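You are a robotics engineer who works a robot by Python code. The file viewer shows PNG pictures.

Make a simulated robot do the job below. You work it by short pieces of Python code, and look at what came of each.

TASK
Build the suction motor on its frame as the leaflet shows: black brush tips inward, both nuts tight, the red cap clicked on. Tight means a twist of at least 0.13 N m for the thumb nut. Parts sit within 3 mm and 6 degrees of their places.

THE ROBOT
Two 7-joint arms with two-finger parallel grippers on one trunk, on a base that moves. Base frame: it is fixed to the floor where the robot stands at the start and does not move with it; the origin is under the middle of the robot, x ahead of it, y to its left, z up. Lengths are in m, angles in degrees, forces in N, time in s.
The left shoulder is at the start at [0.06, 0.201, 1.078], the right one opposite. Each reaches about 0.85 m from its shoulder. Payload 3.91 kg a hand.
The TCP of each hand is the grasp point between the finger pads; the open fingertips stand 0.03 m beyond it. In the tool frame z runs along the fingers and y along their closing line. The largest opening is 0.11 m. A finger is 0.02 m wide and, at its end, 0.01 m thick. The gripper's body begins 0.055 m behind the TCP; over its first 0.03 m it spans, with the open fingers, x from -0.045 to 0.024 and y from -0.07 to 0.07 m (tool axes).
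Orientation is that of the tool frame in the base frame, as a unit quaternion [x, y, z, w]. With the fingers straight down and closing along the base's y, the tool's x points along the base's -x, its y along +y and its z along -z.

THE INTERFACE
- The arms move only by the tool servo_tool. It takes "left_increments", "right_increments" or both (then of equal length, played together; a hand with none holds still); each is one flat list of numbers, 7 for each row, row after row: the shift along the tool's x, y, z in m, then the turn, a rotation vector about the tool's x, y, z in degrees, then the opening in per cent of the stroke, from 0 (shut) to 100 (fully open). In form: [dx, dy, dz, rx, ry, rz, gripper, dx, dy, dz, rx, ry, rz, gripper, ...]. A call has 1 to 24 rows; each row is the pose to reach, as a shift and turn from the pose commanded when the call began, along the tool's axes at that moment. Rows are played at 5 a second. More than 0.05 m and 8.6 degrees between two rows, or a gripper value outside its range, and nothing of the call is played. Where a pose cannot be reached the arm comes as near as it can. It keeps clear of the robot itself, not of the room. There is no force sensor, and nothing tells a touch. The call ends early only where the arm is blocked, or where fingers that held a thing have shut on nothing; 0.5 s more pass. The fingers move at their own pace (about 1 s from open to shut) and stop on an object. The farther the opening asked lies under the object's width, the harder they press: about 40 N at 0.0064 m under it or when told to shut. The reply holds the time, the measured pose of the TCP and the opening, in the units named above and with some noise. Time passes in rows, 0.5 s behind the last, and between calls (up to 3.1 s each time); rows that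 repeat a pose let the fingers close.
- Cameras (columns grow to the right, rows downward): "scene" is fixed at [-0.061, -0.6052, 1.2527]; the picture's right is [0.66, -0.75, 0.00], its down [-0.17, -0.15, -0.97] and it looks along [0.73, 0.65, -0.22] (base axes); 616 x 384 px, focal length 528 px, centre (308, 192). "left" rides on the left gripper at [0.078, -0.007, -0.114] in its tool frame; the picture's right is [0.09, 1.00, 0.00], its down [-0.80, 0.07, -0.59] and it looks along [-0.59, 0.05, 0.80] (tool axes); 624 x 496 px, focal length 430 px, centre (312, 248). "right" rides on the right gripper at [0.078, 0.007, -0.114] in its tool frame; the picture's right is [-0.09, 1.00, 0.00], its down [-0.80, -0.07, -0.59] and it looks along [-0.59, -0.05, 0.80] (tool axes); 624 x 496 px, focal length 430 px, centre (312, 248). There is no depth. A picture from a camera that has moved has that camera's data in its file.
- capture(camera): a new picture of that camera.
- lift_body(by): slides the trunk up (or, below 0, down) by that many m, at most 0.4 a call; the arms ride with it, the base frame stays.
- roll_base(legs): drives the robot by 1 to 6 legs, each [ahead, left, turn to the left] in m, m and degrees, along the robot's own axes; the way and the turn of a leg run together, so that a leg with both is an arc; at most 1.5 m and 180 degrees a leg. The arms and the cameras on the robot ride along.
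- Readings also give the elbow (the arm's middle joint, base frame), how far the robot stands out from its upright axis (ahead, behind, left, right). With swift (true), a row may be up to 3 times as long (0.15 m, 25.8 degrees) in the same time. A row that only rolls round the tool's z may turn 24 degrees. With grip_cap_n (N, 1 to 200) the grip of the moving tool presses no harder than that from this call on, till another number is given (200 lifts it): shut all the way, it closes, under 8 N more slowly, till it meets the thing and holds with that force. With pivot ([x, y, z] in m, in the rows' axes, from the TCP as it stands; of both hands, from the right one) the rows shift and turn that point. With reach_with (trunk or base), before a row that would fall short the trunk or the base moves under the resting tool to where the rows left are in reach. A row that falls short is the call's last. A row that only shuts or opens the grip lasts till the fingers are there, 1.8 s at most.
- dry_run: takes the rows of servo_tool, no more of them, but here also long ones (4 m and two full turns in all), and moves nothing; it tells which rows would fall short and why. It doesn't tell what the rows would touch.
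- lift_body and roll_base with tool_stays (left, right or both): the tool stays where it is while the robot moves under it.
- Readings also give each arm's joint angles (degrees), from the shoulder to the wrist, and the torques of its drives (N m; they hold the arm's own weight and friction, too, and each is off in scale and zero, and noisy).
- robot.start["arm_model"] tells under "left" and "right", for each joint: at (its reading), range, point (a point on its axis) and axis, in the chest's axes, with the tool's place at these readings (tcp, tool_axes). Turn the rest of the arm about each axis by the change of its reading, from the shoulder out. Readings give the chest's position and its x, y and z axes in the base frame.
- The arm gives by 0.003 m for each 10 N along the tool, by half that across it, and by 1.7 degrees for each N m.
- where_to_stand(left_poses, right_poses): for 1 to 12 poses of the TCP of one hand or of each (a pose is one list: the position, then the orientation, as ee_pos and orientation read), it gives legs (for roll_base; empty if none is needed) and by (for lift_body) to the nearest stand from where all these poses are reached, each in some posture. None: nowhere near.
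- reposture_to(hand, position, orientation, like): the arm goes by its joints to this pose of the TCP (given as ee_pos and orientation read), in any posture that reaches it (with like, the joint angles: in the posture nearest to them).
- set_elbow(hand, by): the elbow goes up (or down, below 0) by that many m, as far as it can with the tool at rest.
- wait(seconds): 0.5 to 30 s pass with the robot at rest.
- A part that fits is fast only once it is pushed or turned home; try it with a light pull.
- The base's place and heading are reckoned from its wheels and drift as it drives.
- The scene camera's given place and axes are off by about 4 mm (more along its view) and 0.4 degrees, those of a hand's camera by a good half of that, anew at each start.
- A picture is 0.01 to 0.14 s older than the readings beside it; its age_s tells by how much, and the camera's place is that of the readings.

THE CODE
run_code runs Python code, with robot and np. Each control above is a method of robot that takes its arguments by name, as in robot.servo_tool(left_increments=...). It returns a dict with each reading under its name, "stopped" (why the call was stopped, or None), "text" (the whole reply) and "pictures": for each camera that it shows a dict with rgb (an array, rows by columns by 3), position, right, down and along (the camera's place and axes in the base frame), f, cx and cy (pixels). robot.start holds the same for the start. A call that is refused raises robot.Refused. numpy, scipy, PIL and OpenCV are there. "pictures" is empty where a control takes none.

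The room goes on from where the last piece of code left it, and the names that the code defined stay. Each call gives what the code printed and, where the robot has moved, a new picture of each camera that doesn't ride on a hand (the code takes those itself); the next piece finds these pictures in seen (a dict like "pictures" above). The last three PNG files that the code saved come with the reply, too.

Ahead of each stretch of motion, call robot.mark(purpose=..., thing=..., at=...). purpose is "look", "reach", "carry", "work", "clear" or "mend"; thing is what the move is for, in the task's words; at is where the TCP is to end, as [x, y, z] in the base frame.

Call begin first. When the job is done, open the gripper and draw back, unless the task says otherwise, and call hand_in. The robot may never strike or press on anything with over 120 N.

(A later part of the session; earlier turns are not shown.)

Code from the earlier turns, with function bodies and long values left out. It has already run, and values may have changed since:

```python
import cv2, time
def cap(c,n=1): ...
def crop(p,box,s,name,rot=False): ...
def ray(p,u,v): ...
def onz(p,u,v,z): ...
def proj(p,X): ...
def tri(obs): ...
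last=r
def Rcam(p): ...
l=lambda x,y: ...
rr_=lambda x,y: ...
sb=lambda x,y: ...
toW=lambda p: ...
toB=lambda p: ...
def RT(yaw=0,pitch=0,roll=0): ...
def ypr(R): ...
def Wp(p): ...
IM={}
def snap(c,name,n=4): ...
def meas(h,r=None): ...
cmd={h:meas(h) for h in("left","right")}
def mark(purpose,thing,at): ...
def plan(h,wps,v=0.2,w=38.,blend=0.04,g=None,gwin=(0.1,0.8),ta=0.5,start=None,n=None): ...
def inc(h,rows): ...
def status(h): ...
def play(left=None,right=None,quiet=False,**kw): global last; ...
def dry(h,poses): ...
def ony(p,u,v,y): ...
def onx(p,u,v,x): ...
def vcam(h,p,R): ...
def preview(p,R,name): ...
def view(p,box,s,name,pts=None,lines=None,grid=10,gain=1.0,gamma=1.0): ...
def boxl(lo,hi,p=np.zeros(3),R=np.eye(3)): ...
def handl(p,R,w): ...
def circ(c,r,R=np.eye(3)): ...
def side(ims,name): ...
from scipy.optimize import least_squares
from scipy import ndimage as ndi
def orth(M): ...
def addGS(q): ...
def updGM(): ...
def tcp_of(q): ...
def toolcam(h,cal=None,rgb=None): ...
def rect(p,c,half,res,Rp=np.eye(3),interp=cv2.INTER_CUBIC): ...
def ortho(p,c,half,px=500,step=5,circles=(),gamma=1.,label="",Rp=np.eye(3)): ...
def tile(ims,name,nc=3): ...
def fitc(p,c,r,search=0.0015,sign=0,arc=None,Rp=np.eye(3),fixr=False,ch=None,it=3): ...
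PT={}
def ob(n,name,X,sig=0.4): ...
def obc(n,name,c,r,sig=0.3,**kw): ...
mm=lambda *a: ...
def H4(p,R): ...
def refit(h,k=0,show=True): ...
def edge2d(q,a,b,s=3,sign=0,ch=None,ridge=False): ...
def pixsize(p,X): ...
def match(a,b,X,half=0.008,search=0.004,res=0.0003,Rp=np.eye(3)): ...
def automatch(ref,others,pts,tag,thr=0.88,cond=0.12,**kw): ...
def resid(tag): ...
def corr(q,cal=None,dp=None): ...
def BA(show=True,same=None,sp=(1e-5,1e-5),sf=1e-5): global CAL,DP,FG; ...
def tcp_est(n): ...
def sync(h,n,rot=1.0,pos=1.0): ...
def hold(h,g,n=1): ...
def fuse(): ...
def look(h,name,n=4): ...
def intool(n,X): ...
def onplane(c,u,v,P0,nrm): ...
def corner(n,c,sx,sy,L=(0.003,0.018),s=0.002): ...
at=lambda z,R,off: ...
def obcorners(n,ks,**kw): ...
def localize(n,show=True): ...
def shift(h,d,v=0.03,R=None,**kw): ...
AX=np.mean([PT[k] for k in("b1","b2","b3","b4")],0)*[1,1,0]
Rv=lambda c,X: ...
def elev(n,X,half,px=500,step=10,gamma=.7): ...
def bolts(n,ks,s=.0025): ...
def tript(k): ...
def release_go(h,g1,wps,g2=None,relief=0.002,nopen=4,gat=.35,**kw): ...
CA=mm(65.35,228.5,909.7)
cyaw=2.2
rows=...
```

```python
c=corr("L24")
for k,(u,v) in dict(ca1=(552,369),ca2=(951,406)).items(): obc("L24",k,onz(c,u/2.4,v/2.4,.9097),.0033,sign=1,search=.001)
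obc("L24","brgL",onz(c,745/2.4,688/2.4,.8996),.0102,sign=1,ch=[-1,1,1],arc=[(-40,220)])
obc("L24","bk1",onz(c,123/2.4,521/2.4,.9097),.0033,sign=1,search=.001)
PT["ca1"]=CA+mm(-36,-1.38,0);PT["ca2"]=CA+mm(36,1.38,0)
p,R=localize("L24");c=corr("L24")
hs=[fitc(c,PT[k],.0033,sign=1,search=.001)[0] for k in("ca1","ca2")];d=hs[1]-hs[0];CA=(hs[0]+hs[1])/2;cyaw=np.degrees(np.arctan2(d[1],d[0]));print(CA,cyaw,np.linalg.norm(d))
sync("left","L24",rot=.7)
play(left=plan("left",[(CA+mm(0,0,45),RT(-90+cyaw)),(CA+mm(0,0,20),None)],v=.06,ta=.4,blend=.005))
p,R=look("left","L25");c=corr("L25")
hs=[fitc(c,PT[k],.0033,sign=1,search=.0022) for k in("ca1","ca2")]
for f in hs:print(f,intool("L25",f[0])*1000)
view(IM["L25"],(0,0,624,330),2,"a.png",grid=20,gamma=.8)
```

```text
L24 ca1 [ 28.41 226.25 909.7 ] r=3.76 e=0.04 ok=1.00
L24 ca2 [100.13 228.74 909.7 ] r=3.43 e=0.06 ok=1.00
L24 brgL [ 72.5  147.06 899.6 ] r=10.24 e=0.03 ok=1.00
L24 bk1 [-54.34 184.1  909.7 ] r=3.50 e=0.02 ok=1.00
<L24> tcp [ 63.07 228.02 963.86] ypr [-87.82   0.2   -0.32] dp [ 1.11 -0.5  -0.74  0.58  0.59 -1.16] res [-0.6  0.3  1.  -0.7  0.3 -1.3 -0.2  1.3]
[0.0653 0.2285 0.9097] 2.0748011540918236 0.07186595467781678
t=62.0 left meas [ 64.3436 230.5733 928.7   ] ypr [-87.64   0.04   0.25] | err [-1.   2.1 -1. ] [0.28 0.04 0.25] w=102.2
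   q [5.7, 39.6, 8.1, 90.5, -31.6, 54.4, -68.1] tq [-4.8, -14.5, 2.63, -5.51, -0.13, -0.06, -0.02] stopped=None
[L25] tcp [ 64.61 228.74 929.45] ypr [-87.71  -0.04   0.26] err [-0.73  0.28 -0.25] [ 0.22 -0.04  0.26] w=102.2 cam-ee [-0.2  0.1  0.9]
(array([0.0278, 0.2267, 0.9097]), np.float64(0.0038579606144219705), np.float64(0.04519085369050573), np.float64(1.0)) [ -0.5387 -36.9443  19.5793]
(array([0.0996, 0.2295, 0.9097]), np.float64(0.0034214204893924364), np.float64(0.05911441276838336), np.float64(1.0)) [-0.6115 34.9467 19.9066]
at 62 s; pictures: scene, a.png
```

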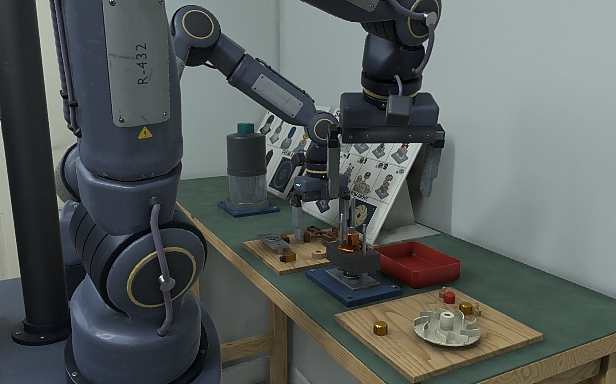

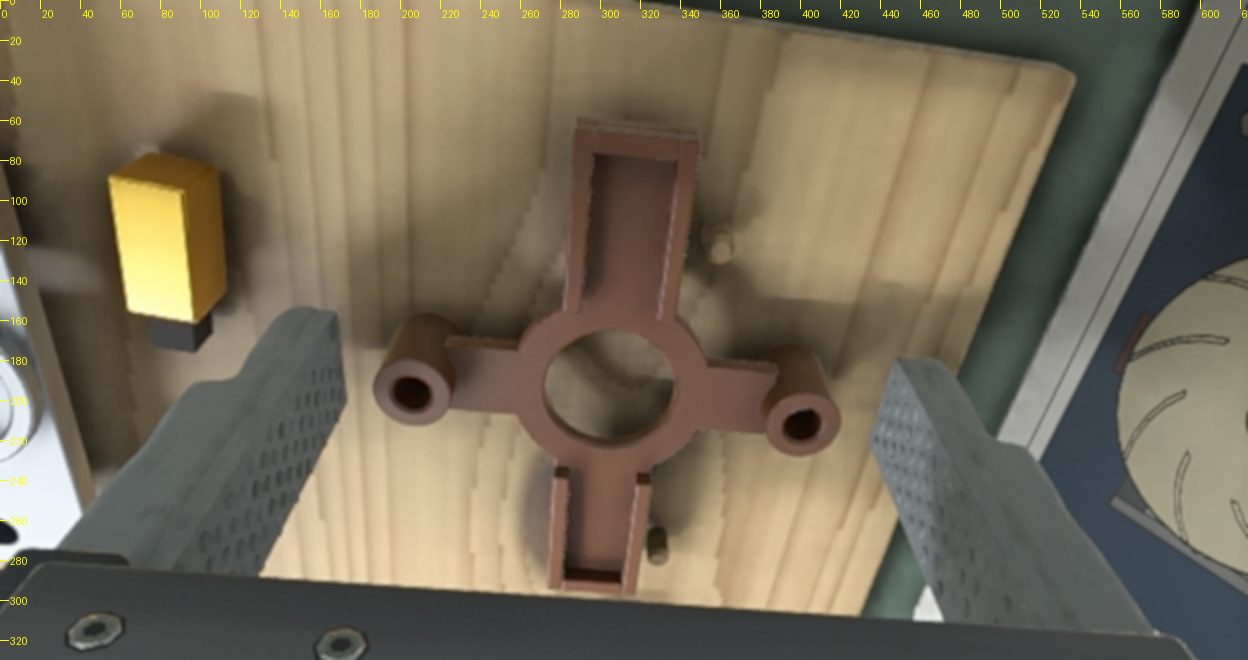

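```python
play(left=hold("left",0.0),grip_cap_n=20)
assert .080<last["left_width"]<.088
mark("carry","brush carrier",AX+mm(0,0,989))
play(left=plan("left",[(CA+mm(0,0,50),None,.1),(mm(55,195,1096),RT(-45)),(AX+mm(0,0,1098),RT(0),.18),(AX+mm(0,0,1050),None,.07)],blend=[.01,.06,.014]))
look("left","L26");look("right","R26");snap("scene","S26")
bolts("R26","123");localize("R26",0)
view(IM["L26"],(0,0,624,330),2.4,"a.png",grid=20,gamma=.8)
tile([elev(n,AX+mm(0,0,1010),(.05,.06),700) for n in("S26","R26")],"b.png",3)
```

```text
t=63.2 left meas [ 65.0688 230.6374 930.    ] ypr [-87.71  -0.09   0.07] | err [-0.3  2.2  0.3] [ 0.21 -0.09  0.07] w=84.8
   q [5.7, 39.5, 8.1, 90.3, -31.4, 54.8, -68.2] tq [-4.09, -14.73, 2.9, -5.55, -0.01, 0.06, -0.1] stopped=None
t=67.5 left meas [  -0.0349    1.4862 1048.9   ] ypr [-0.09  0.09  0.13] | err [-1.4  0.8 -1.1] [-0.09  0.09  0.13] w=84.8
   q [-33.5, 37.3, -0.8, 86.3, -17.7, 68.5, 40.7] tq [-3.59, -13.13, 1.94, -6.57, -0.02, 0.05, -0.05] stopped=None
[L26] tcp [   1.04    0.61 1048.9 ] ypr [-0.04  0.01  0.11] err [-0.38 -0.07 -1.1 ] [-0.04  0.01  0.11] w=84.8 cam-ee [ 1.3  1.8 -0.5]
[R26] tcp [ -79.67 -191.42 1120.67] ypr [65.   19.65  0.07] err [ 0.33 -1.42  0.67] [ 0.   -0.35  0.07] w=109.6 cam-ee [-0.  -1.2  0.7]
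R26 b1 [-43.09 -64.71 894.47] r=4.59 e=0.14 ok=1.00
R26 b2 [-43.05  62.89 894.49] r=4.61 e=0.09 ok=1.00
R26 b3 [ 44.9  -64.75 894.48] r=4.67 e=0.17 ok=1.00
at 68 s; pictures: scene, a.png, b.png
```

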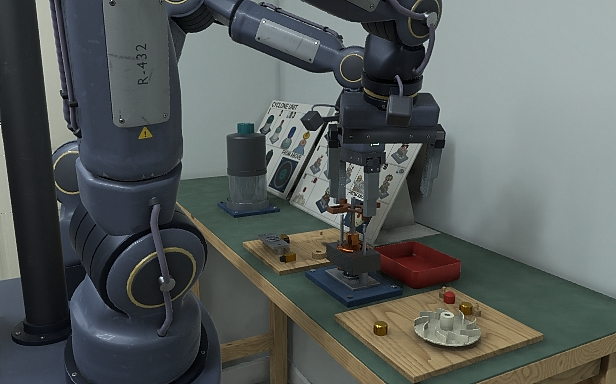

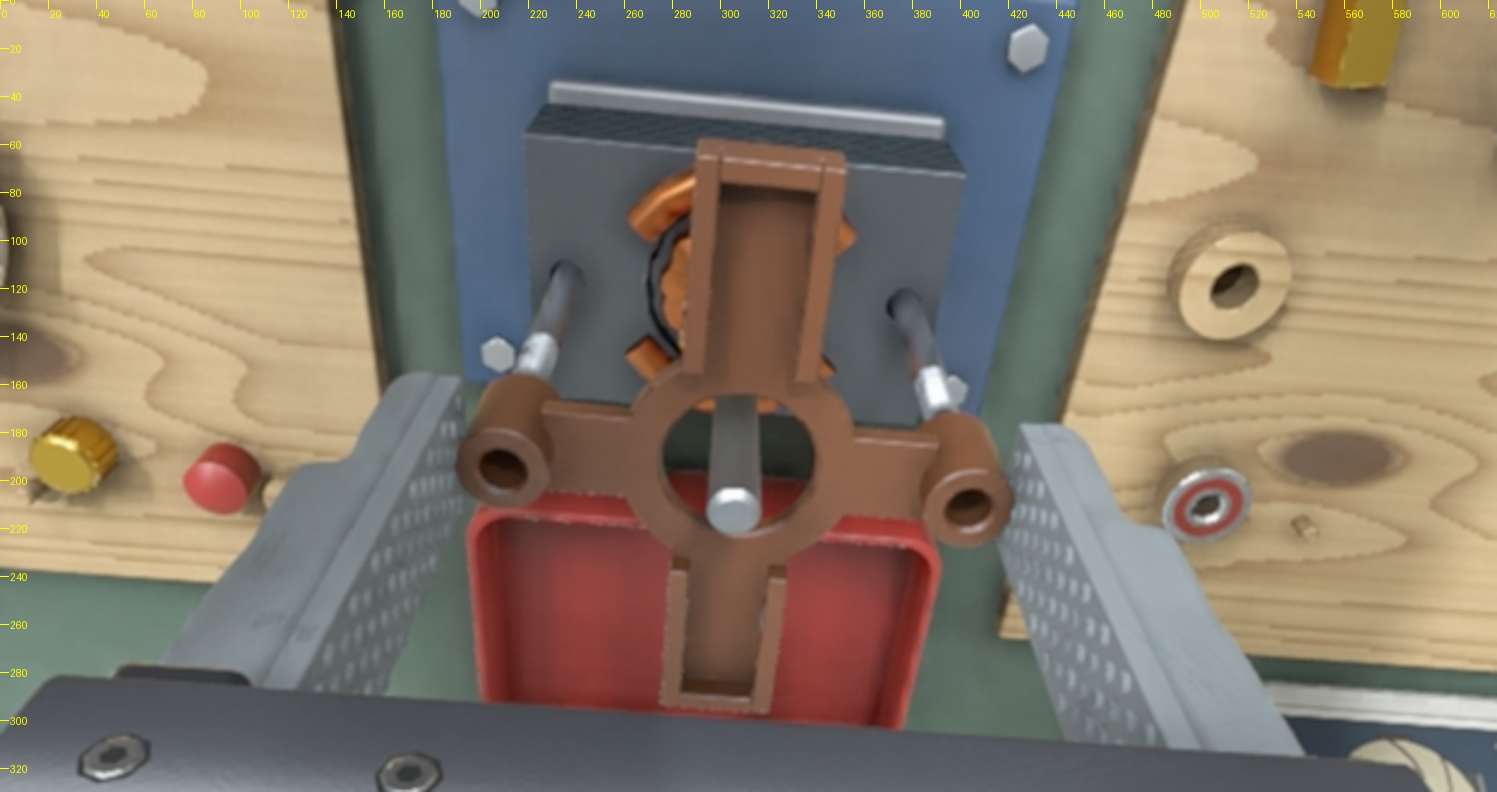

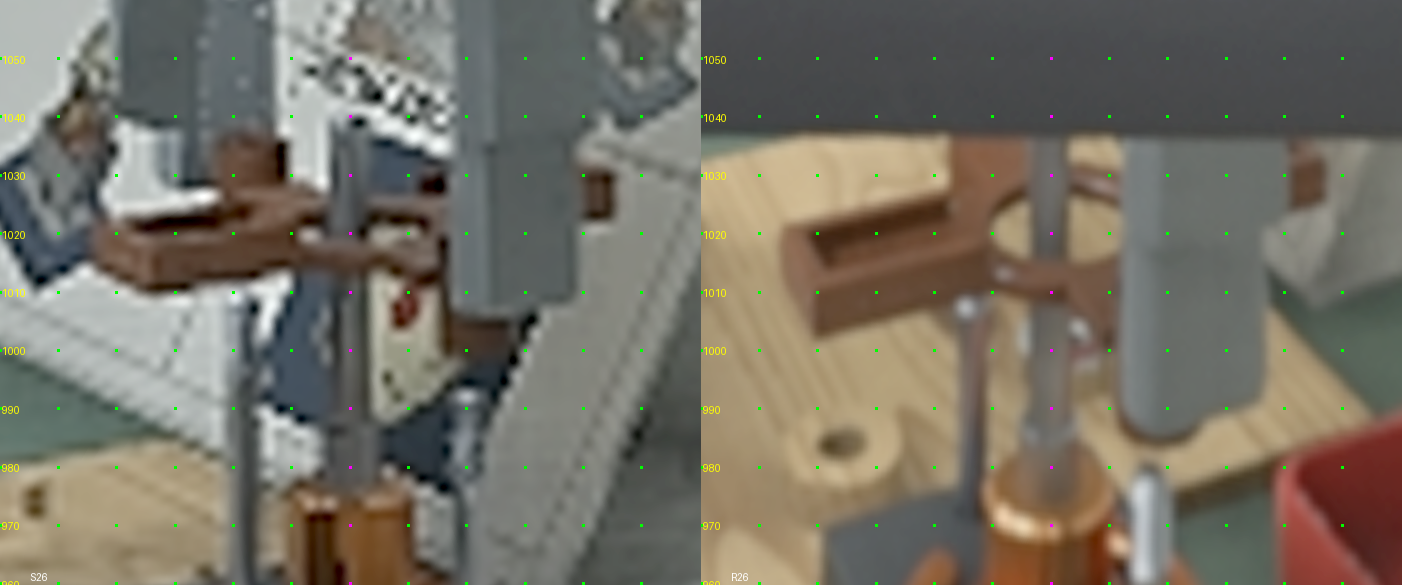

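```python
def locL(n,b="23",cs="12",brg=True):
    bolts(n,b)
    if brg:obc(n,"brgL",PT["brgL"],.0102,sign=1,ch=[-1,1,1],search=.0025)
    obcorners(n,cs,L=(.001,.003),s=.0025);return localize(n)
p,R=locL("L26");c=corr("L26")
for s in(1,-1):
    f=fitc(c,p+R@mm(-.5,36*s,20),.0036,sign=1,search=.001,Rp=R);print(f,intool("L26",f[0])*1000,"bottom",(f[0]+R@mm(0,0,20))*1000)
f=fitc(c,p+R@mm(-.5,0,29),.0125,sign=0,search=.0015,Rp=R,arc=[(20,100),(260,340)]);print("bore",f,intool("L26",f[0])*1000)
print("shaft",fitc(c,AX+mm(0,0,1038.7),.0037,sign=0,search=.0018))
tile([ortho(c,p+R@mm(0,0,20),(.025,.05),1400,5,circles=[(AX[0],AX[1]+s*.036,r) for s in(1,-1) for r in(.0035,.0065)],gamma=.7)],"a.png")
```

```text
L26 b2 [-44.82  64.53 894.49] r=4.58 e=0.14 ok=1.00
L26 b3 [ 43.13 -63.39 894.48] r=4.62 e=0.15 ok=1.00
L26 brgL [ 71.49 148.42 899.65] r=10.10 e=0.05 ok=0.97
L26 p1 [-1.9 -0.4  0. ]
L26 p2 [-1.8 -0.3  0. ]
<L26> tcp [   2.91    0.71 1048.93] ypr [-0.07  0.07  0.1 ] dp [ 0.01  1.38  1.09 -1.   -0.47  0.39] res [-0.2  1.1 -0.3  0.5 -0.9  0.1  0.9 -0.2  0.8 -0.8]
(array([0.0032, 0.0366, 1.029 ]), np.float64(0.003457416419809625), np.float64(0.03784958759643631), np.float64(0.9888888888888889)) [-0.2338 35.8718 20.    ] bottom [   3.2364   36.6577 1008.9916]
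(array([ 0.0026, -0.0349,  1.0289]), np.float64(0.0034505933202370227), np.float64(0.046033611259516535), np.float64(0.9555555555555556)) [  0.244  -35.6089  20.    ] bottom [   2.6699  -34.8222 1008.862 ]
bore (array([0.0034, 0.0009, 1.0199]), np.float64(0.012242968941246027), np.float64(0.13888999381262215), np.float64(0.9444444444444444)) [-0.4583  0.1483 29.    ]
shaft (array([0.001 , 0.    , 1.0387]), np.float64(0.0038837191977693234), np.float64(0.04277667521322779), np.float64(0.9888888888888889))
at 68 s; pictures: a.png
```

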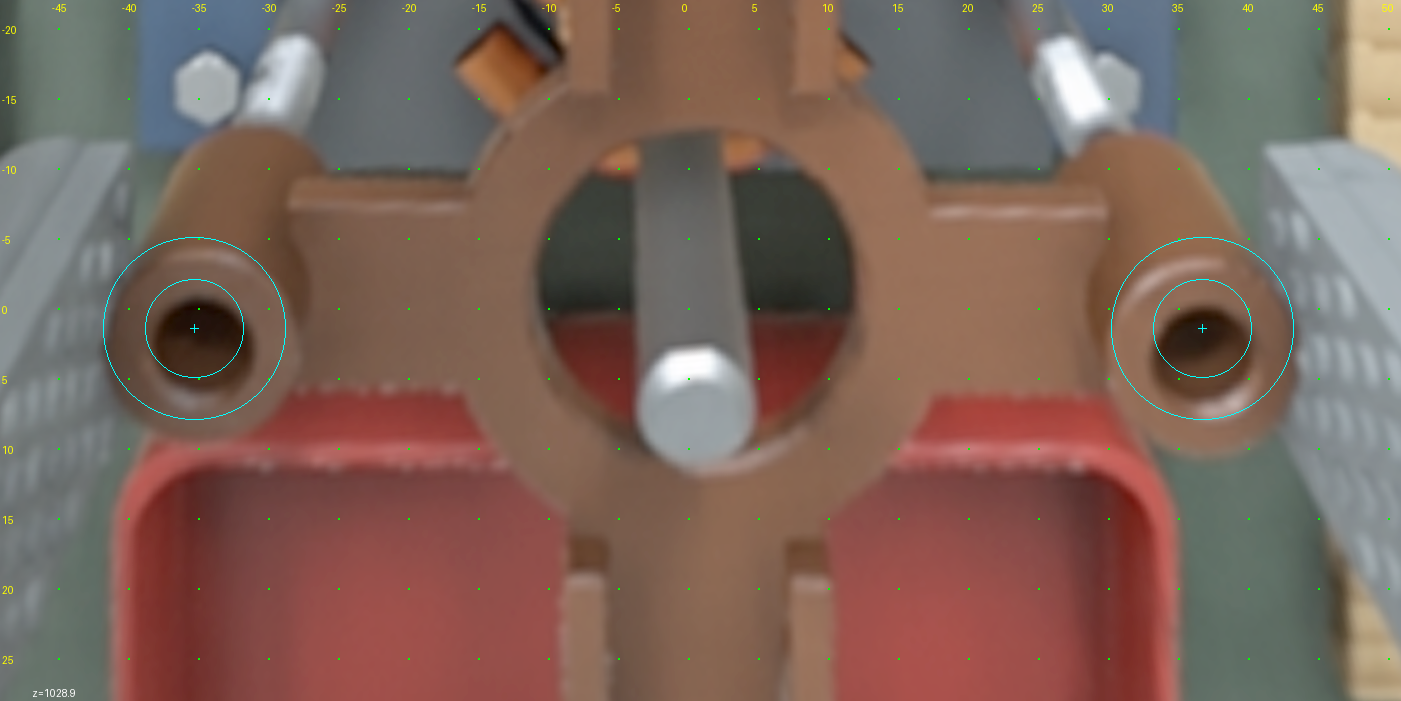

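```python
sync("left","L26")
off=mm(-.35,-.2,0)
play(left=plan("left",[(AX+off+mm(0,0,1045),RT(.35)),(AX+off+mm(0,0,1028),None)],v=.025,blend=.002,ta=.3))
p,R=look("left","L27");p,R=locL("L27",b="2");c=corr("L27")
fs=[fitc(c,p+R@mm(0,36*s,20),.0035,sign=1,search=.001,Rp=R) for s in(1,-1)]
for f in fs:print(f,intool("L27",f[0])*1000)
if p[2]<1.0298 and all(f[2]<.1 and abs(intool("L27",f[0])[0])<.0008 for f in fs):
    play(left=plan("left",[(AX+off+mm(0,0,996),None),(AX+off+mm(0,0,988.8),None,.015)],v=.035,ta=.4))
    look("left","L28");p,R=locL("L28",b="12",brg=False)
look("right","R28");snap("scene","S28");bolts("R28","123");localize("R28",0)
view(IM["L28" if "L28" in IM else "L27"],(0,0,624,330),2.4,"a.png",grid=20,gamma=.8)
tile([elev(n,AX+mm(0,0,980),(.06,.06),700) for n in("S28","R28")],"b.png",3)
```

```text
t=69.0 left meas [  -0.8818    2.018  1030.3   ] ypr [ 0.38 -0.02  0.11] | err [-1.9  1.5  2.3] [ 0.03 -0.02  0.11] w=84.8
   q [-33.3, 38.5, -1.1, 88.4, -18.0, 65.3, 41.7] tq [-3.95, -12.61, 1.81, -6.13, -0.08, -0.09, -0.01] stopped=None
[L27] tcp [  -0.6     0.13 1030.06] ypr [ 0.43 -0.06  0.11] err [-1.66 -0.35  2.06] [ 0.08 -0.06  0.11] w=84.8 cam-ee [-0.2 -0.2 -0.9]
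L27 b2 [-44.39  64.94 894.49] r=4.61 e=0.13 ok=1.00
L27 brgL [ 72.27 149.04 899.65] r=10.15 e=0.05 ok=0.97
L27 p1 [-1.5 -0.3  0. ]
L27 p2 [-1.4  0.3  0. ]
<L27> tcp [   1.04    0.06 1029.29] ypr [ 0.39 -0.02  0.11] dp [-0.15  0.75  1.58 -0.71 -0.53  0.41] res [-0.2  1.  -0.7  0.1  0.9 -0.1  0.1 -0.6]
(array([0.001 , 0.0359, 1.0094]), np.float64(0.0034937759800647856), np.float64(0.03573871680230003), np.float64(0.9777777777777777)) [-0.2091 35.823  20.    ]
(array([ 0.001 , -0.0355,  1.0092]), np.float64(0.0035052371109331026), np.float64(0.05638592199881751), np.float64(0.9555555555555556)) [  0.2744 -35.5728  20.    ]
t=71.3 left meas [ -1.1477   1.5946 989.7   ] ypr [ 0.38 -0.02  0.11] | err [-2.2  1.1  0.9] [ 0.03 -0.02  0.11] w=84.8
   q [-32.2, 41.6, -1.9, 91.3, -18.8, 59.0, 42.2] tq [-3.86, -12.57, 1.33, -4.78, -0.11, 0.12, -0.03] stopped=None
[L28] tcp [ -0.57   0.28 989.82] ypr [ 0.42 -0.01  0.18] err [-1.63 -0.2   1.02] [ 0.07 -0.01  0.18] w=84.8 cam-ee [ 0.3  0.9 -0.2]
L28 b1 [-44.86 -63.24 894.47] r=4.52 e=0.13 ok=1.00
L28 b2 [-44.75  64.76 894.49] r=4.58 e=0.11 ok=1.00
L28 p1 [-2.  -0.2  0. ]
L28 p2 [-1.8  0.   0. ]
<L28> tcp [  1.42   0.3  989.77] ypr [0.42 0.04 0.18] dp [-0.16  1.45  1.22 -0.8  -0.09 -0.17] res [-0.3  0.7 -0.6  1.   0.7 -0.2  0.4 -1.3]
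[R28] tcp [ -79.66 -191.44 1120.64] ypr [65.   19.66  0.07] err [ 0.34 -1.44  0.64] [ 0.   -0.34  0.07] w=109.6 cam-ee [-0.  -1.1  0.6]
R28 b1 [-43.14 -64.67 894.47] r=4.58 e=0.20 ok=1.00
R28 b2 [-42.83  62.74 894.49] r=4.61 e=0.09 ok=1.00
R28 b3 [ 45.04 -64.77 894.48] r=4.58 e=0.12 ok=1.00
at 71 s; pictures: scene, a.png, b.png
```

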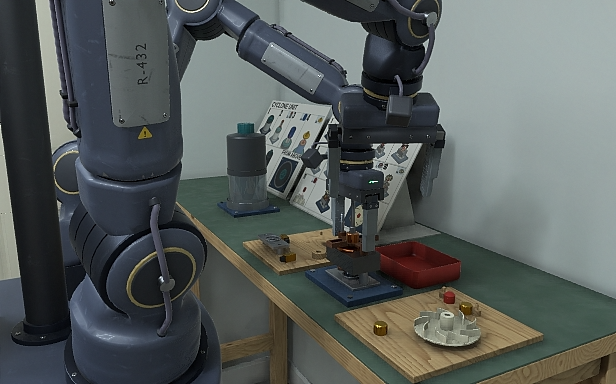

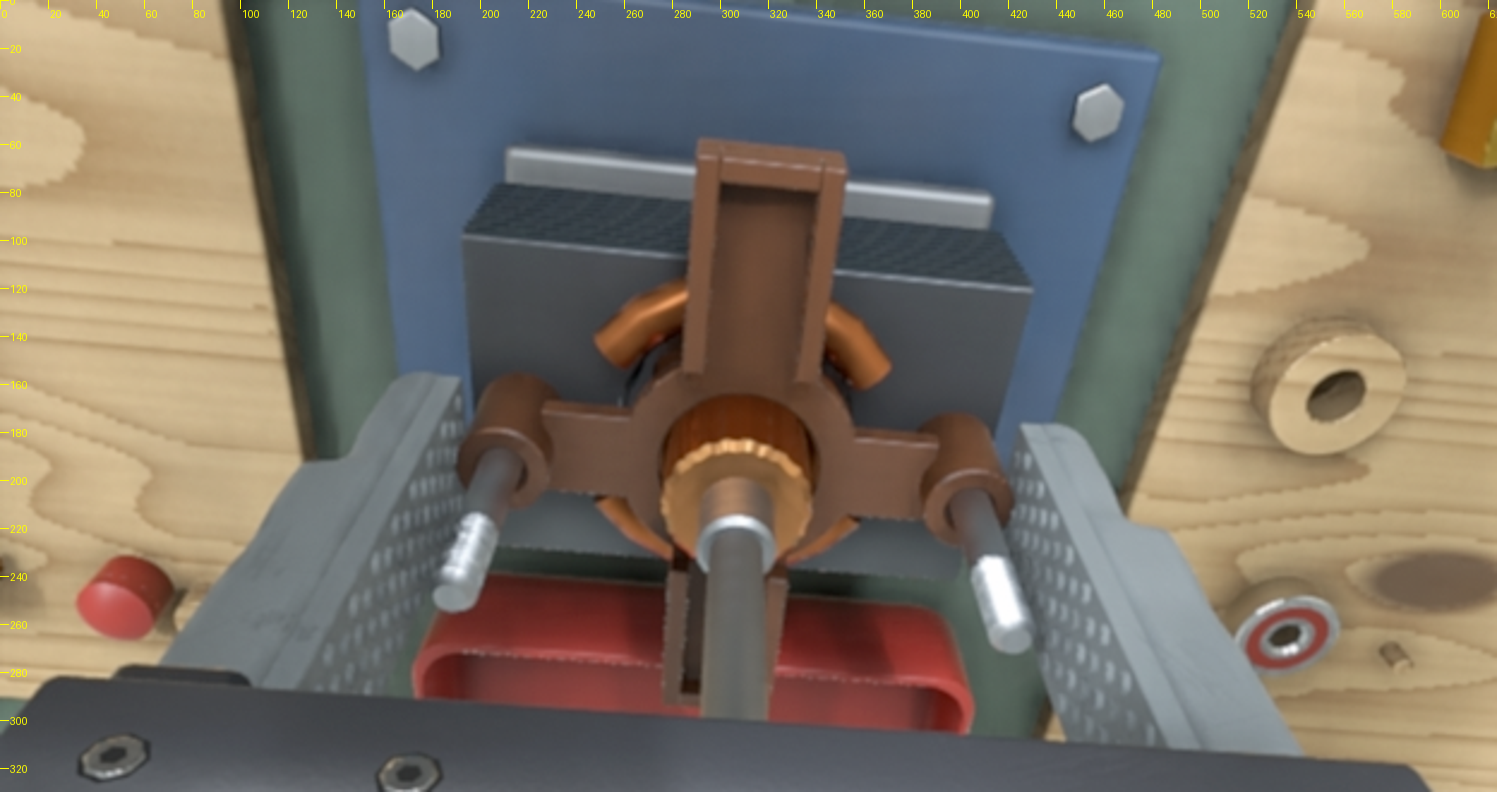

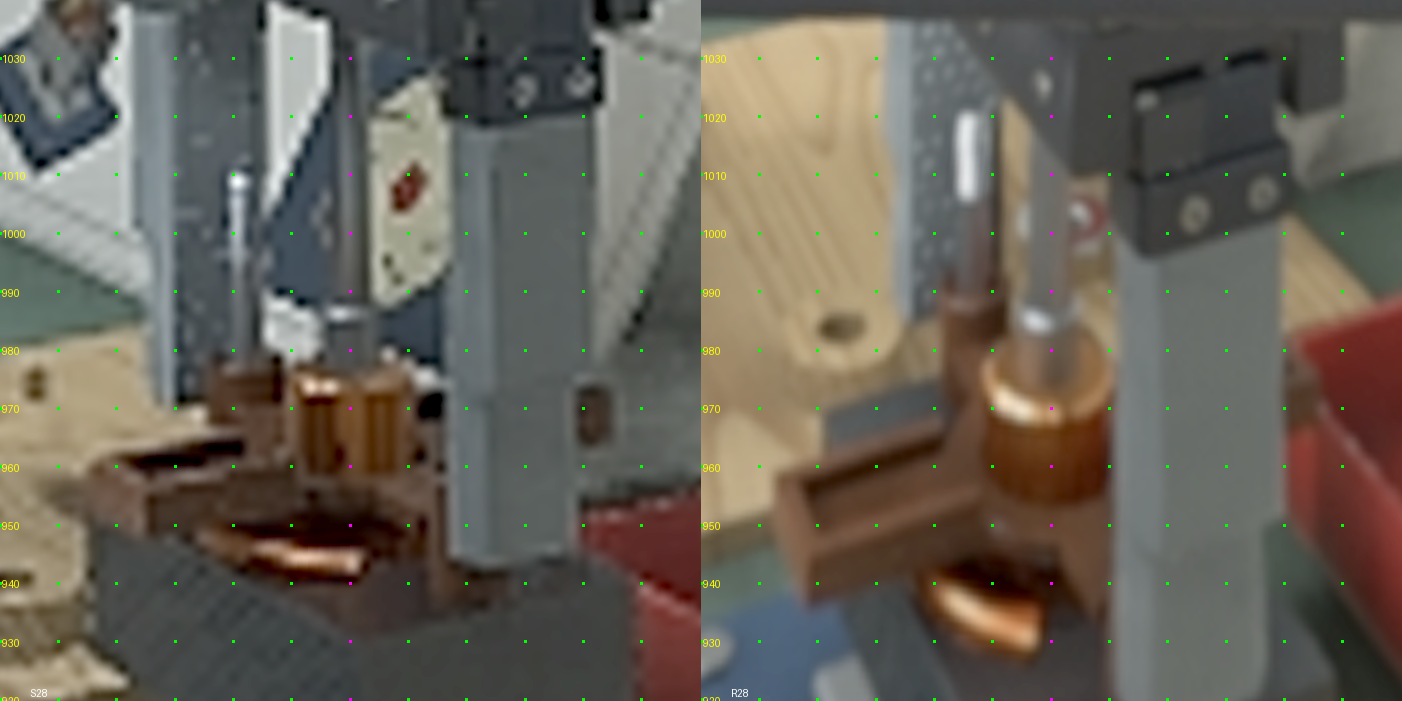

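```python
for k in("ca1","ca2"):obc("L25",k,PT[k],.0035,sign=1,search=.0022)
localize("L25")
tile([ortho(corr(n),mm(-14,240,904),(.028,.025),380,5,label=n,gamma=.8) for n in("L1","L19","L24","L25")]+[ortho(corr(n),mm(-56,136,904),(.028,.025),380,5,label=n,gamma=.8) for n in("L1","L3","R17","S17")],"a.png",4)
tile([ortho(corr("L28"),mm(-18,.7,964.5),(.035,.022),500,5,label="L28",gamma=.7),ortho(corr("L25"),mm(65,247,904.7),(.022,.035),795,5,label="L25",gamma=.7)],"b.png",2)
```

```text
L25 ca1 [ 27.81 226.74 909.7 ] r=3.86 e=0.05 ok=1.00
L25 ca2 [ 99.64 229.55 909.7 ] r=3.42 e=0.08 ok=1.00
<L25> tcp [ 66.18 229.2  929.63] ypr [-87.7   -0.04   0.29] dp [ 1.56 -0.09 -0.29  0.05  0.46  0.14] res [-0.1 -0.2  0.5  0.2]
at 71 s; pictures: a.png, b.png
```

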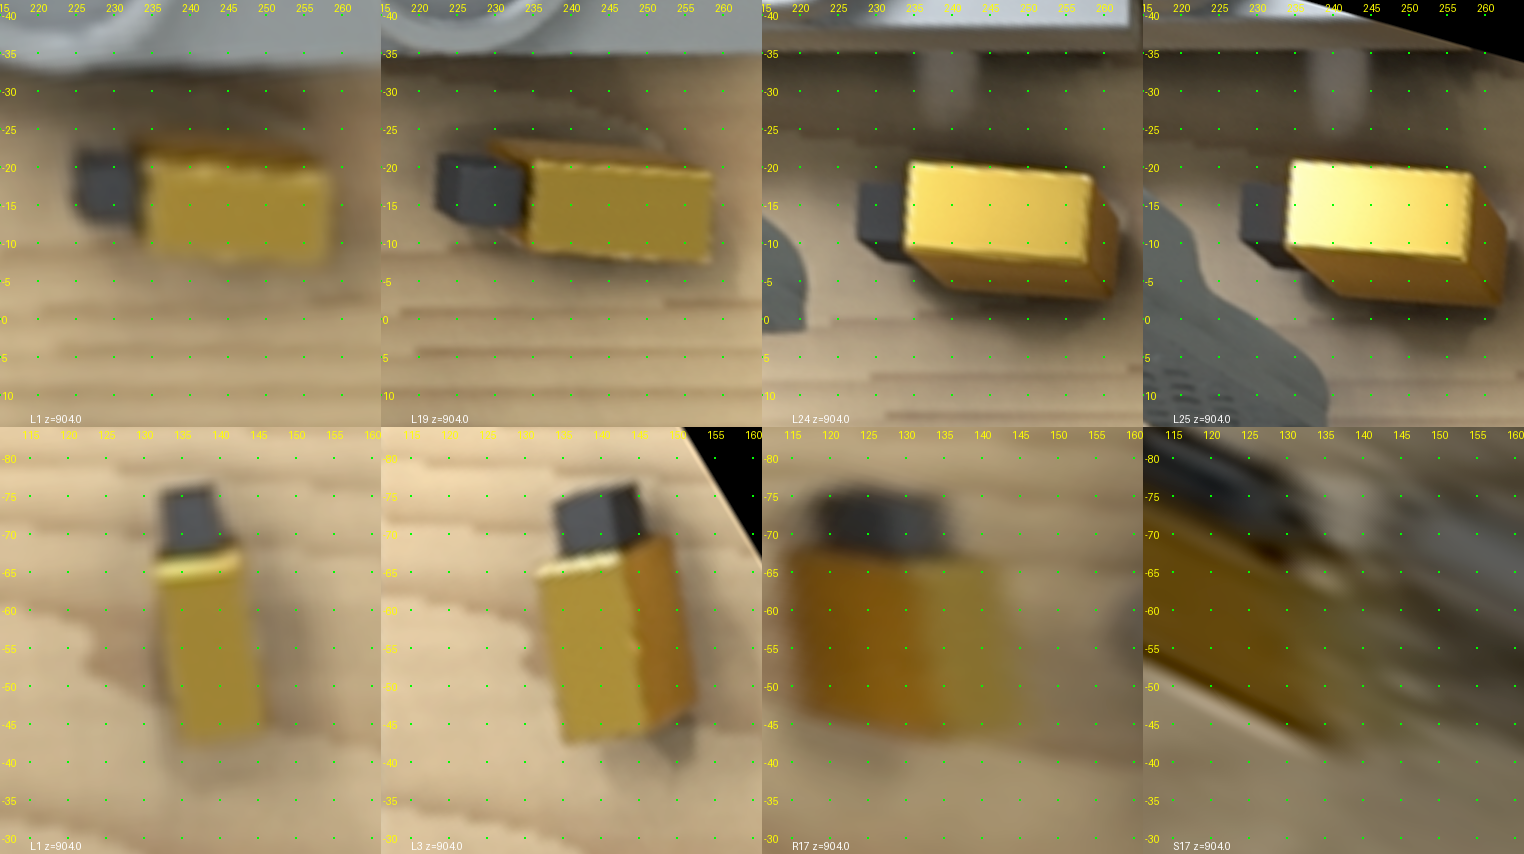

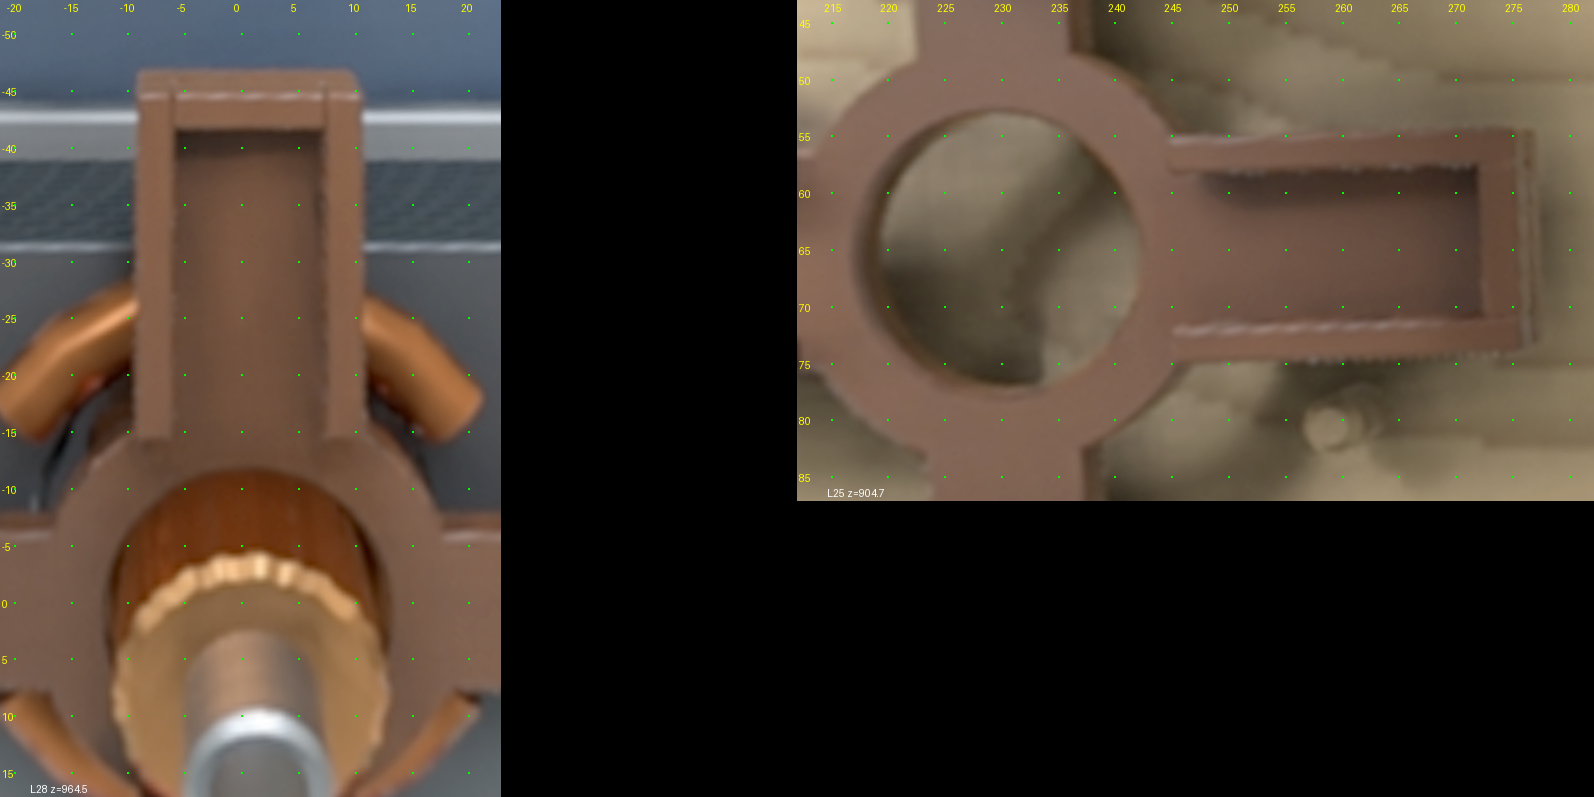

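```python
B2=mm(-14.5,246.3,904);B1=mm(-55.2,138.8,904)
mark("reach","first brush",B2+mm(0,0,23))
rows=release_go("left",.102,[(AX+mm(0,0,1095),None,.15),(mm(-13,225,1090),RT(-65)),(B2+mm(.8,0,52),RT(-94.3),.16)],g2=.018,blend=[.018,.06],nopen=2,relief=.001,gat=.55)
print(len(rows));play(left=rows)
look("left","L29");look("right","R29");bolts("R29","123");localize("R29",0)
view(IM["L29"],(0,0,624,330),2.4,"a.png",grid=20,gamma=.8)
view(IM["R29"],(250,130,420,300),6,"b.png",grid=20,gamma=.7)
```

```text
21
t=76.0 left meas [-15.0222 248.4162 956.2   ] ypr [-94.42   0.19  -0.12] | err [-1.3  2.1  0.2] [-0.12  0.19 -0.12] w=53.3
   q [5.2, 25.6, 4.3, 107.0, -28.5, 50.7, -77.1] tq [-3.57, -11.57, 2.39, -5.32, -0.16, 0.04, -0.08] stopped=None
[L29] tcp [-14.99 247.22 956.76] ypr [-94.33   0.09  -0.09] err [-1.29  0.92  0.76] [-0.03  0.09 -0.09] w=53.3 cam-ee [-0.7  1.   0.7]
[R29] tcp [ -79.73 -190.77 1120.81] ypr [65.01 19.63  0.07] err [ 0.27 -0.77  0.81] [ 0.01 -0.37  0.07] w=109.6 cam-ee [ 0.4 -1.2  0.5]
R29 b1 [-43.32 -64.66 894.47] r=4.58 e=0.17 ok=1.00
R29 b2 [-43.28  62.86 894.49] r=4.61 e=0.15 ok=1.00
R29 b3 [ 44.88 -64.62 894.48] r=4.64 e=0.10 ok=1.00
at 77 s; pictures: scene, a.png, b.png
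```

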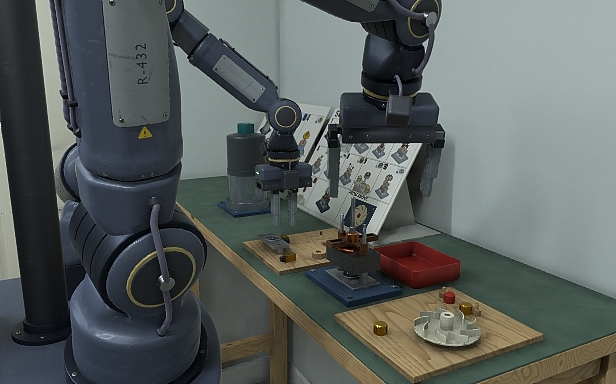

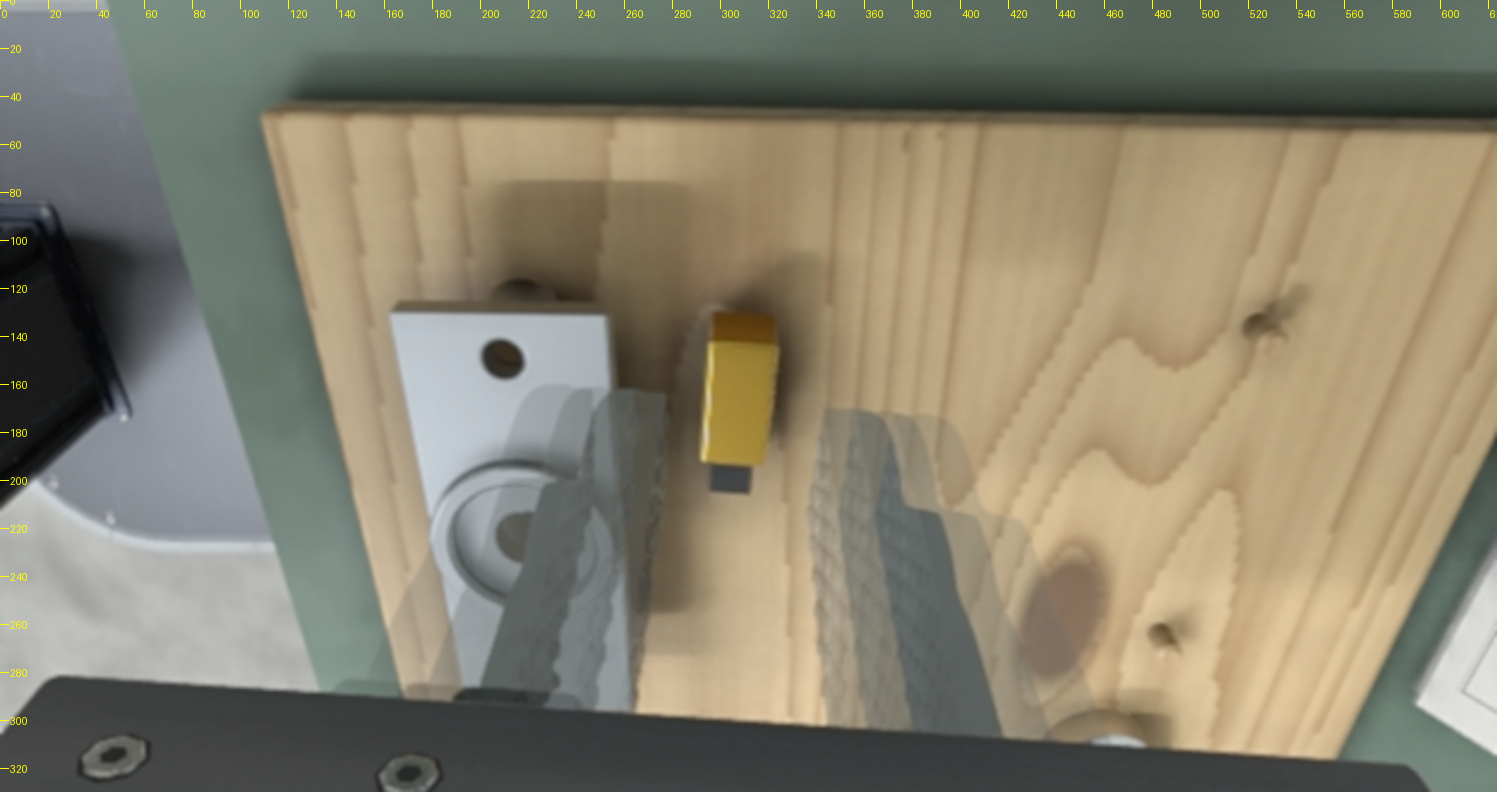

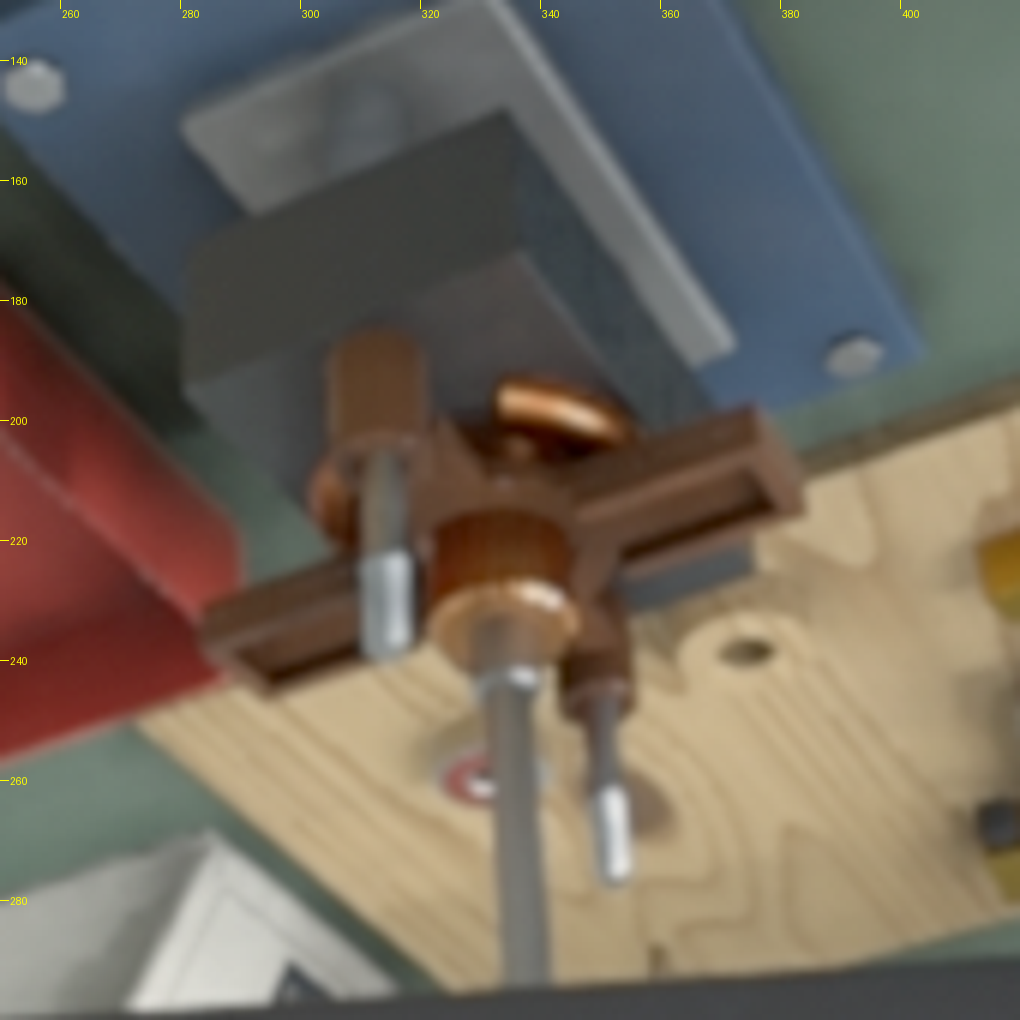

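```python
time.sleep(1.5);look("left","L29")
obc("L29","bk2",PT["bk2"],.0034,sign=1,search=.002)
p,R=localize("L29");c=corr("L29")
def edgefit(q,a,b,nrm,s=0.0015,ch=(1,1,-2),sign=-1):
    """offset along nrm of the edge a-b at its two ends; sign -1: ch falls outward"""
    a=np.array(a);b=np.array(b);ts=np.linspace(0,1,24);ss=np.linspace(-s,s,61)
    X=a+ts[:,None,None]*(b-a)+ss[None,:,None]*np.array(nrm);uv=proj(q,X)-.5
    v=ndi.map_coordinates(q["rgb"].astype(float)@np.array(ch,float),[uv[...,1],uv[...,0]],order=3,prefilter=False)
    g=sign*np.gradient(v,axis=1) if sign else abs(np.gradient(v,axis=1));o=ss[g.argmax(1)]
    so=least_squares(lambda x:(x[0]+(x[1]-x[0])*ts-o*1000),[np.median(o)*1000]*2,loss='cauchy',f_scale=.1)
    return so.x/1000
def fitbrush(n,c0,ang):
    q=corr(n);c0=np.array(c0)
    for it in range(2):
        u=np.array([np.cos(np.radians(ang)),np.sin(np.radians(ang)),0]);w=np.cross([0,0,1],u)   # u points to the tip
        e1=edgefit(q,c0+.006*w-.009*u,c0+.006*w+.009*u,w,ch=(0,1,-1));e2=edgefit(q,c0-.006*w-.009*u,c0-.006*w+.009*u,-w,ch=(0,1,-1))
        e3=edgefit(q,c0+.012*u-.003*w,c0+.012*u+.003*w,u,ch=(0,1,-1));e4=edgefit(q,c0-.012*u-.003*w,c0-.012*u+.003*w,-u,ch=(0,1,-1))
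        m=(e1-e2)/2;c0=c0+w*m.mean()+u*(e3.mean()-e4.mean())/2;ang+=np.degrees((m[1]-m[0])/.018)
    print(n,"brush",(c0*1000).round(2),round(ang,2),"w",round(12+1000*(e1.mean()+e2.mean()),2),"l",round(24+1000*(e3.mean()+e4.mean()),2));return c0,ang
B2,a2=fitbrush("L29",B2,-94.3)
tile([ortho(c,mm(-20,240,904),(.028,.03),700,5,gamma=.8),ortho(c,mm(-35,240,909.7),(.028,.03),700,5,gamma=.8)],"a.png")
```

```text
[L29] tcp [-14.92 247.28 956.89] ypr [-94.33   0.09  -0.05] err [-1.22  0.98  0.89] [-0.03  0.09 -0.05] w=53.3 cam-ee [-0.6  1.1  0.9]
L29 bk2 [-54.69 255.69 909.68] r=3.61 e=0.01 ok=1.00
<L29> tcp [-14.03 247.93 956.4 ] ypr [-94.32   0.07  -0.03] dp [ 0.84 -0.75  0.01  0.34  0.37  0.16] res [ 0.3 -0.3]
L29 brush [-14.16 245.8  904.  ] -94.36 w 12.02 l 23.94
at 77 s; pictures: a.png
```

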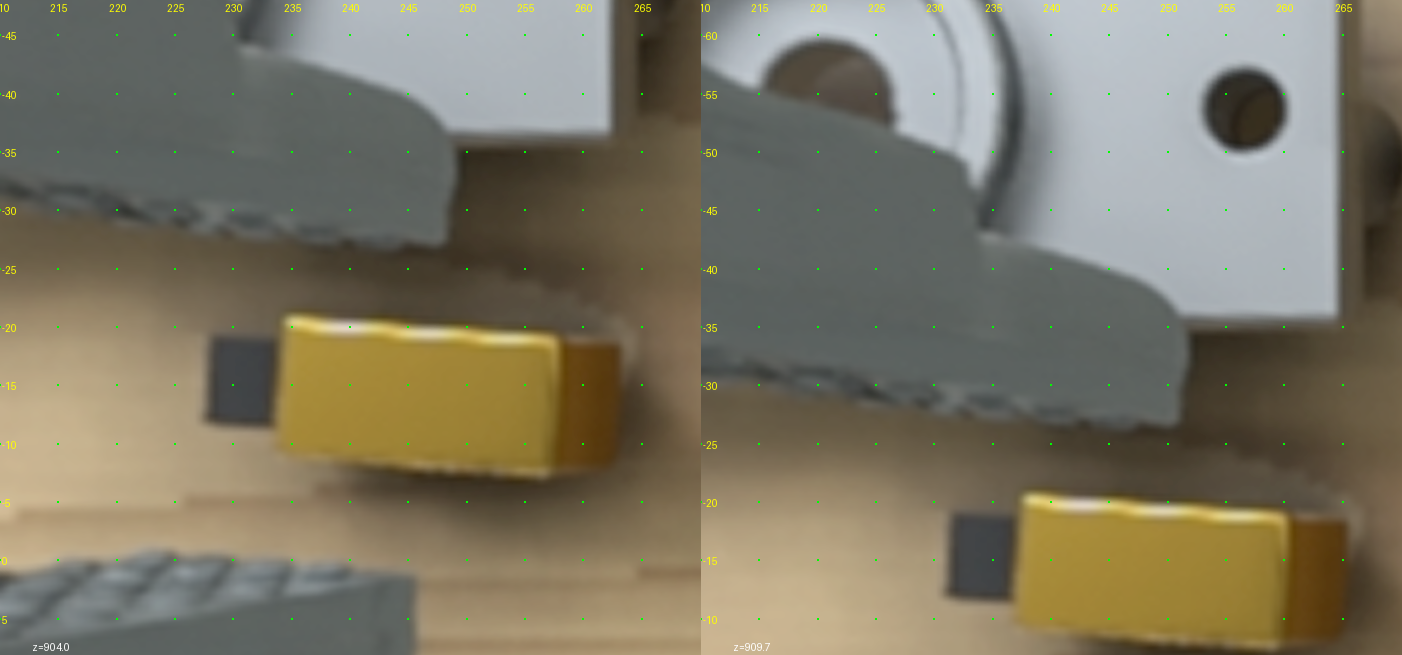

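```python
sync("left","L29")
play(left=plan("left",[(B2+mm(.7,0,46),RT(a2)),(B2+mm(.7,0,23),None)],v=.05,ta=.4,blend=.004))
p,R=look("left","L30");obc("L30","bk2",PT["bk2"],.0036,sign=1,search=.0025);p,R=localize("L30")
b,a=fitbrush("L30",B2,a2);m=intool("L30",b);print(m*1000)
view(IM["L30"],(120,60,500,310),3,"a.png",grid=20,gamma=.8)
if np.linalg.norm(b-B2)<.001 and abs(a-a2)<1 and abs(m[1])<.0018:
    play(left=hold("left",0.0),grip_cap_n=30)
    look("left","L31");view(IM["L31"],(120,60,500,310),3,"b.png",grid=20,gamma=.8)
```

```text
t=78.5 left meas [-15.4757 246.5283 927.3   ] ypr [-94.16  -0.     0.  ] | err [-2.   0.7  0.3] [0.2 0.  0. ] w=17.7
   q [5.2, 29.2, 3.0, 108.4, -30.7, 45.8, -75.0] tq [-3.57, -11.42, 2.07, -4.5, -0.15, -0.11, -0.02] stopped=None
[L30] tcp [-14.79 244.75 926.68] ypr [-94.17   0.03   0.07] err [-1.32 -1.05 -0.32] [0.19 0.03 0.07] w=17.7 cam-ee [ 0.6 -0.1 -1.6]
L30 bk2 [-54.31 255.99 909.68] r=3.65 e=0.01 ok=1.00
<L30> tcp [-14.24 245.17 926.32] ypr [-94.16   0.01   0.08] dp [ 0.52 -0.51  0.05  0.21  0.23  0.1 ] res [ 0.2 -0.2]
L30 brush [-14.23 246.11 904.  ] -94.84 w 11.57 l 24.18
[ 0.9527 -0.0923 22.3169]
t=79.6 left meas [-15.239  246.1907 927.4   ] ypr [-94.16  -0.     0.  ] | err [-1.8  0.4  0.4] [0.2 0.  0. ] w=10.8
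   q [5.2, 29.2, 3.0, 108.3, -30.7, 45.8, -74.9] tq [-2.86, -11.62, 1.97, -3.73, -0.06, 0.03, -0.04] stopped=None
[L31] tcp [-14.58 244.44 926.78] ypr [-94.16   0.02   0.04] err [-1.11 -1.36 -0.22] [0.2  0.02 0.04] w=10.8 cam-ee [ 0.5 -0.1 -1.5]
at 80 s; pictures: scene, a.png, b.png
```

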